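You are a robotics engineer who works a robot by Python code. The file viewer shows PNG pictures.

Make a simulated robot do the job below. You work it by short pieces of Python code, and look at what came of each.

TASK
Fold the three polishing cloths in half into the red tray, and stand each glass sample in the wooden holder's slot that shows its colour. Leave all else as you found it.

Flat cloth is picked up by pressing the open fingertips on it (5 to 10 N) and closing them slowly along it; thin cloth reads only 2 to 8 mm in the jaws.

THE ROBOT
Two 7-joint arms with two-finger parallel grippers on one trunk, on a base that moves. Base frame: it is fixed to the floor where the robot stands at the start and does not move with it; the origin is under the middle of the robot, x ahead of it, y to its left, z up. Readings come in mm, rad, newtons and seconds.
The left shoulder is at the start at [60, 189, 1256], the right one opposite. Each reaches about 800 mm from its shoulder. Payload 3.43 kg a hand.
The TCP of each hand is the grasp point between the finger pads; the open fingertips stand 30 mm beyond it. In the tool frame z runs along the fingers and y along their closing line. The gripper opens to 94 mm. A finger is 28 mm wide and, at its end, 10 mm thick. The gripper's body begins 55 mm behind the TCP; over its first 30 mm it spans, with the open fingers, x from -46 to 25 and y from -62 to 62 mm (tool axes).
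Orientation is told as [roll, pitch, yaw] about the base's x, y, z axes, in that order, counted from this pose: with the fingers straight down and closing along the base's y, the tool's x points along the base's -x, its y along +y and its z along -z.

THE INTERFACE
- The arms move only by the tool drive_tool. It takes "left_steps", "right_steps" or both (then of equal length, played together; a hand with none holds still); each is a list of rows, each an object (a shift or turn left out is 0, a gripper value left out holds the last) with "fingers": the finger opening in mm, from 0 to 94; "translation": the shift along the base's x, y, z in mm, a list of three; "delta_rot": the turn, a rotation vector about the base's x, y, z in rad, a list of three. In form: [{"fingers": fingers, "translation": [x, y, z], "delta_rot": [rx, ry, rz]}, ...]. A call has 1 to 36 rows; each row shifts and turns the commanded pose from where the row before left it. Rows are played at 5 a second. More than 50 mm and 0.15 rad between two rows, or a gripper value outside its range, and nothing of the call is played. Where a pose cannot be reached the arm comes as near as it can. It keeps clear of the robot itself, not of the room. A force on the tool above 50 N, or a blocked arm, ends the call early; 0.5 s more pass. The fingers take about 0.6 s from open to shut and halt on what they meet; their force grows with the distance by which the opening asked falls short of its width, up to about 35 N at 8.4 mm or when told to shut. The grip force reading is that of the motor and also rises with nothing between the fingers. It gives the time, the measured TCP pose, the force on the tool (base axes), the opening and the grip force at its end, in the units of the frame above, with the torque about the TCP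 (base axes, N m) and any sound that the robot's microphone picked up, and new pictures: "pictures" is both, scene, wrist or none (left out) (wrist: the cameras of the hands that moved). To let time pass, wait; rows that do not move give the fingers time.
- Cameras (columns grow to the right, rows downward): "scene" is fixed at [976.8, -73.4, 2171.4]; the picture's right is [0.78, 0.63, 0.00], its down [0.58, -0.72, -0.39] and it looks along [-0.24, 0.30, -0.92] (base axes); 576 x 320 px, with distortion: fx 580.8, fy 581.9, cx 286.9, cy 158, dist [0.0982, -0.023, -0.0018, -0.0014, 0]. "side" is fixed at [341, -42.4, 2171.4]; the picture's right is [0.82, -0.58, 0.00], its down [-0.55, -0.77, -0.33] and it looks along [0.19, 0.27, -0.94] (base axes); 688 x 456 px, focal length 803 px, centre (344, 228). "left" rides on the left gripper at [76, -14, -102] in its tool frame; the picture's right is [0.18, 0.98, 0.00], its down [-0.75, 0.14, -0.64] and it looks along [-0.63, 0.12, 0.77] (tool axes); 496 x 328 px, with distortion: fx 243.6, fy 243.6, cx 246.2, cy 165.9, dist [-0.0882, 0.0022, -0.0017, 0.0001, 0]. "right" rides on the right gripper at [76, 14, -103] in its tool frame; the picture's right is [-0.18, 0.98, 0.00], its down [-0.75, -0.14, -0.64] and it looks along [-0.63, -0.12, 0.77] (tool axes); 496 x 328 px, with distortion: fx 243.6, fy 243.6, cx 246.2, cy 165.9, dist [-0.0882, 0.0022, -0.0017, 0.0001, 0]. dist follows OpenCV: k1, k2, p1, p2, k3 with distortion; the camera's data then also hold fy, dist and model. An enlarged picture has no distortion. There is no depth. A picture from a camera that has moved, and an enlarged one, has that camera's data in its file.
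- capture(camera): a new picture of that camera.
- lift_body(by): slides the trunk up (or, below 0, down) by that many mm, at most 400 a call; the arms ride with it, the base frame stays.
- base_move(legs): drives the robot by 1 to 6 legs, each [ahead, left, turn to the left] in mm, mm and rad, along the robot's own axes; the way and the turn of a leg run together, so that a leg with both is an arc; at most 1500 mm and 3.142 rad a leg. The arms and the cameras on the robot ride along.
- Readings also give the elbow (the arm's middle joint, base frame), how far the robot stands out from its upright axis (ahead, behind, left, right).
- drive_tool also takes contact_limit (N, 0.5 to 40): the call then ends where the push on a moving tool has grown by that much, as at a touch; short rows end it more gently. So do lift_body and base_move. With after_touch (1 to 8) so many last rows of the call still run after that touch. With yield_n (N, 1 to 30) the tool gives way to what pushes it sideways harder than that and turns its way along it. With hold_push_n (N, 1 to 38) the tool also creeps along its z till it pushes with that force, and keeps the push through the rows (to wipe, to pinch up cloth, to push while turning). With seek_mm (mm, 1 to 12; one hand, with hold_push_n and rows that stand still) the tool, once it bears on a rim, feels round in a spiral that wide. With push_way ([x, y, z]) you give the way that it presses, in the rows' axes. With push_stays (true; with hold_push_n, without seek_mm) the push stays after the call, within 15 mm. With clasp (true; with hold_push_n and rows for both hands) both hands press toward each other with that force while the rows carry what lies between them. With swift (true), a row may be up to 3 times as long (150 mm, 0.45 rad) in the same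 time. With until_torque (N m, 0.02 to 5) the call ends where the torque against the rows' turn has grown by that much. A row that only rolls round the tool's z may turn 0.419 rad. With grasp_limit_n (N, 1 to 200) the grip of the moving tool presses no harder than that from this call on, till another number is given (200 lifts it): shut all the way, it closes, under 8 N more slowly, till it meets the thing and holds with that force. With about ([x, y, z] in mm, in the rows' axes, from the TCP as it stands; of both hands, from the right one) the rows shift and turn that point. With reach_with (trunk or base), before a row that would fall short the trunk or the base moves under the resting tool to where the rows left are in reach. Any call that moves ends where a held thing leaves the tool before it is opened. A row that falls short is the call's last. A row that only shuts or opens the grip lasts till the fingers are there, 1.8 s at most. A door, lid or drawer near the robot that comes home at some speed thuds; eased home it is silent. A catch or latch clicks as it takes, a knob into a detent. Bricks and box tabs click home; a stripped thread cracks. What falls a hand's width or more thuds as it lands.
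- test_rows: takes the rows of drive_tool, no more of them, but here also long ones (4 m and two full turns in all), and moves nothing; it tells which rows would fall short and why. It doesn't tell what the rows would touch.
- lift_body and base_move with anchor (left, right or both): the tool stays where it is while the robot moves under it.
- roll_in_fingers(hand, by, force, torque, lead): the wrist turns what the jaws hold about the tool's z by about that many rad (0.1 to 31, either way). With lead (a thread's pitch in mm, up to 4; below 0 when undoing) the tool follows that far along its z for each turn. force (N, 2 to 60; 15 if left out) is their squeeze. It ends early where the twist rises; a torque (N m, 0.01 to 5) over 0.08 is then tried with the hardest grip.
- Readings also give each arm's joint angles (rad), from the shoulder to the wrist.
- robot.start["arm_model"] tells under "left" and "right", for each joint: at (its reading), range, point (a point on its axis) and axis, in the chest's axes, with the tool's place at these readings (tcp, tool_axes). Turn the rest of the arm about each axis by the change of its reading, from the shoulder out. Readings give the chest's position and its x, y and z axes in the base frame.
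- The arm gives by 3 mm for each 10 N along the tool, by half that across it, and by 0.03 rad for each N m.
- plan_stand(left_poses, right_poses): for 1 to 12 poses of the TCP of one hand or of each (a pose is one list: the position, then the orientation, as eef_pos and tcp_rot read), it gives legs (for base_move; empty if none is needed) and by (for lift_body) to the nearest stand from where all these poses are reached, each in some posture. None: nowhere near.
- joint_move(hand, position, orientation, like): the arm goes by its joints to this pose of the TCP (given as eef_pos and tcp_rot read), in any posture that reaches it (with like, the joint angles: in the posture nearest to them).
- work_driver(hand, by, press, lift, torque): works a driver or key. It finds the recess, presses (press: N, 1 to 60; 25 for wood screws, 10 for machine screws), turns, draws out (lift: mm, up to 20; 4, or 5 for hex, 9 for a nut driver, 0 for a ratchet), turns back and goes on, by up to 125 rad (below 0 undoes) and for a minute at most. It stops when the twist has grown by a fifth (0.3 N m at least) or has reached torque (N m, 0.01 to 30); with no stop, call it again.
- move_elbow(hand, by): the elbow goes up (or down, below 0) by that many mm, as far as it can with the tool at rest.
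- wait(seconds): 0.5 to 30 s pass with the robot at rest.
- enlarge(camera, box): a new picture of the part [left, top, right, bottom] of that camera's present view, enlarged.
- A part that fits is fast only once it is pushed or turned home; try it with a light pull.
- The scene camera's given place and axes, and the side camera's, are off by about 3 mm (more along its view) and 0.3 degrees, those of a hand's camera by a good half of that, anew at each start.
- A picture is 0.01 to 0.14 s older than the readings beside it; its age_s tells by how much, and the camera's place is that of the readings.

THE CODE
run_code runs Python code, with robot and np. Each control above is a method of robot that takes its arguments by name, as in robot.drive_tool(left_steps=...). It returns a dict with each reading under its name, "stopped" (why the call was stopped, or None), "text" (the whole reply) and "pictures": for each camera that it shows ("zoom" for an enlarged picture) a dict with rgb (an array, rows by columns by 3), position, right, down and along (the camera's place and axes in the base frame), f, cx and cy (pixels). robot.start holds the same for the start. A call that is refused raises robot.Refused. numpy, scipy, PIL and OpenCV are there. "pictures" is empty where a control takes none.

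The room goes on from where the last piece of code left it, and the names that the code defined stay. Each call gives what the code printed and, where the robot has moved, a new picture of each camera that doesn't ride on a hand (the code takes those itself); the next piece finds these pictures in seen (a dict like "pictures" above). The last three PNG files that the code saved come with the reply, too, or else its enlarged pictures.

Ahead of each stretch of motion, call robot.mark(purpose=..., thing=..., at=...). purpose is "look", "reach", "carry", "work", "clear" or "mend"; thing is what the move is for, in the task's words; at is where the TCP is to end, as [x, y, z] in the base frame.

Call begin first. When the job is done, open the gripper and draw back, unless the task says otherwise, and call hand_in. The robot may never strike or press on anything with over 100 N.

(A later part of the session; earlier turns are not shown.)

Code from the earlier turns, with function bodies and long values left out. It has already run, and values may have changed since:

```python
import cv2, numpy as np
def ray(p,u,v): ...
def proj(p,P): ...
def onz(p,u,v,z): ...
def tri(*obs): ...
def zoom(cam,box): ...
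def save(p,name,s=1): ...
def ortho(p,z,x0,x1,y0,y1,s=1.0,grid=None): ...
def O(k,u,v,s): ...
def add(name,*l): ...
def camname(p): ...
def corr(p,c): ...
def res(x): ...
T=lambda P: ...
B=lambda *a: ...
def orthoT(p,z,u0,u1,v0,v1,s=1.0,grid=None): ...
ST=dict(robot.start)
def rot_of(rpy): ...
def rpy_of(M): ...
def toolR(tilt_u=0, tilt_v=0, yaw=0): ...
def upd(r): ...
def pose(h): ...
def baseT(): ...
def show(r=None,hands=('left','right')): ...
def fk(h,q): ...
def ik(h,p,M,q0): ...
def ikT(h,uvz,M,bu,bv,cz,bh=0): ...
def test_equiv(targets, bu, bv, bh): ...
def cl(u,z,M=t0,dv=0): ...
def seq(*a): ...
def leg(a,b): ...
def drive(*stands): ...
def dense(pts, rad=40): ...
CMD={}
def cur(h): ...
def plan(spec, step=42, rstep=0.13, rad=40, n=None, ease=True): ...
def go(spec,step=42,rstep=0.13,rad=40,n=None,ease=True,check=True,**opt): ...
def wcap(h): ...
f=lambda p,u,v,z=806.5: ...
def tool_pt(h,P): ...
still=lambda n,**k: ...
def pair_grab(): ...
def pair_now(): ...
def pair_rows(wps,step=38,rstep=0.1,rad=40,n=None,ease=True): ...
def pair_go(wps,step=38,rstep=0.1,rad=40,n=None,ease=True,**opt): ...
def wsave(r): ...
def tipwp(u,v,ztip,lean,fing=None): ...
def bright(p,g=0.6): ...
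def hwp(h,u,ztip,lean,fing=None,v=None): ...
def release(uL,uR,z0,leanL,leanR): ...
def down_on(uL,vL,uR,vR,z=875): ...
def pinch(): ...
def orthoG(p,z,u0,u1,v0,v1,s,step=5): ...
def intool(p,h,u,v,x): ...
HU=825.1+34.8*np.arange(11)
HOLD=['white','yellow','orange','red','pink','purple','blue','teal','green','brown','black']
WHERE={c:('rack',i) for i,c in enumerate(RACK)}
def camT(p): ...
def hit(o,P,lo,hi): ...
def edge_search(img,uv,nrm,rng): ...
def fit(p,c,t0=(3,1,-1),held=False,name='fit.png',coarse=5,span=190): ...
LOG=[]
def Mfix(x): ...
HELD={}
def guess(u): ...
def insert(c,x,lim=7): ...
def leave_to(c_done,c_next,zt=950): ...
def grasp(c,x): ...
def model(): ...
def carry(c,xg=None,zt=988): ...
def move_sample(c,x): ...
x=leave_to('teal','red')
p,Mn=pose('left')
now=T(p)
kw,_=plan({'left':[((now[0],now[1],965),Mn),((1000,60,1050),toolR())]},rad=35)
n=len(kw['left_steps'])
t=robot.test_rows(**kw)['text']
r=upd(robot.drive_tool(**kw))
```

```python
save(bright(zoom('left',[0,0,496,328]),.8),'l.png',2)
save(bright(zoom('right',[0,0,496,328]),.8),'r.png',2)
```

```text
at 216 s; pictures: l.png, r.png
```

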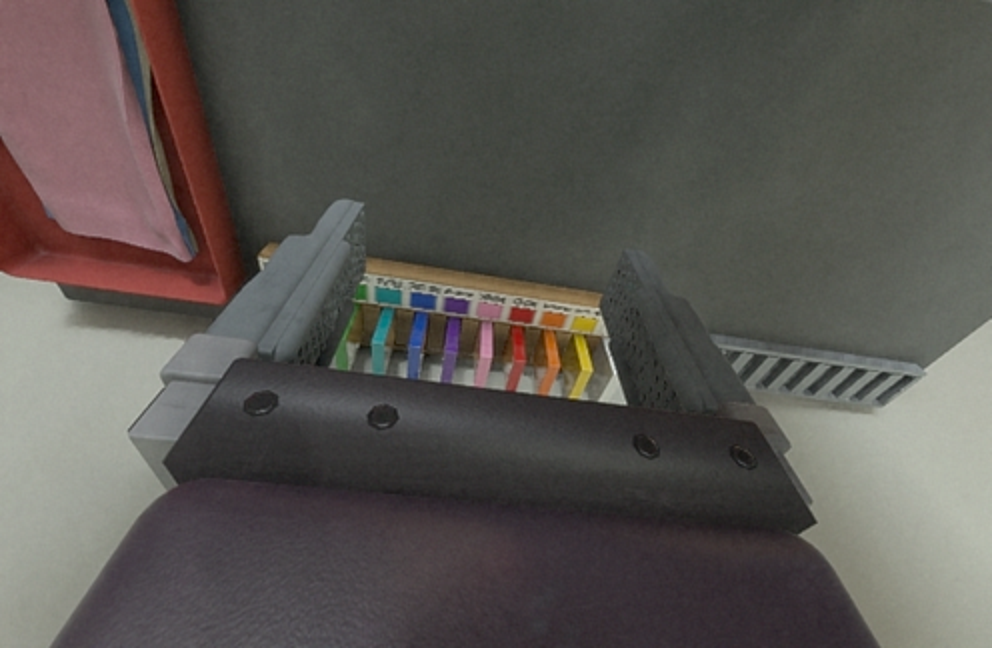

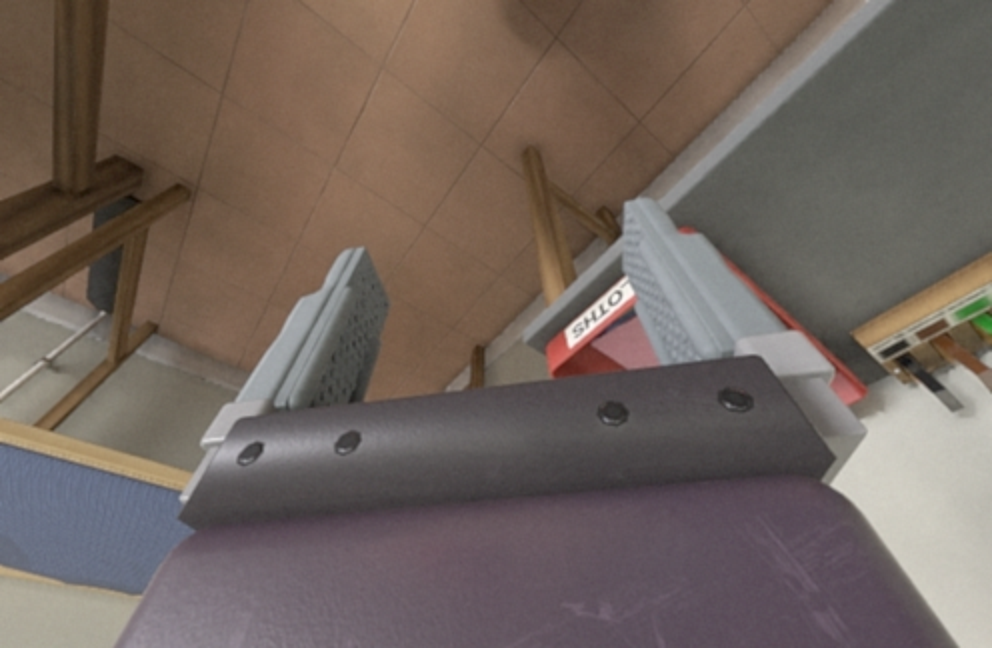

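Request:
hand_in()

```text
Handed in.
```

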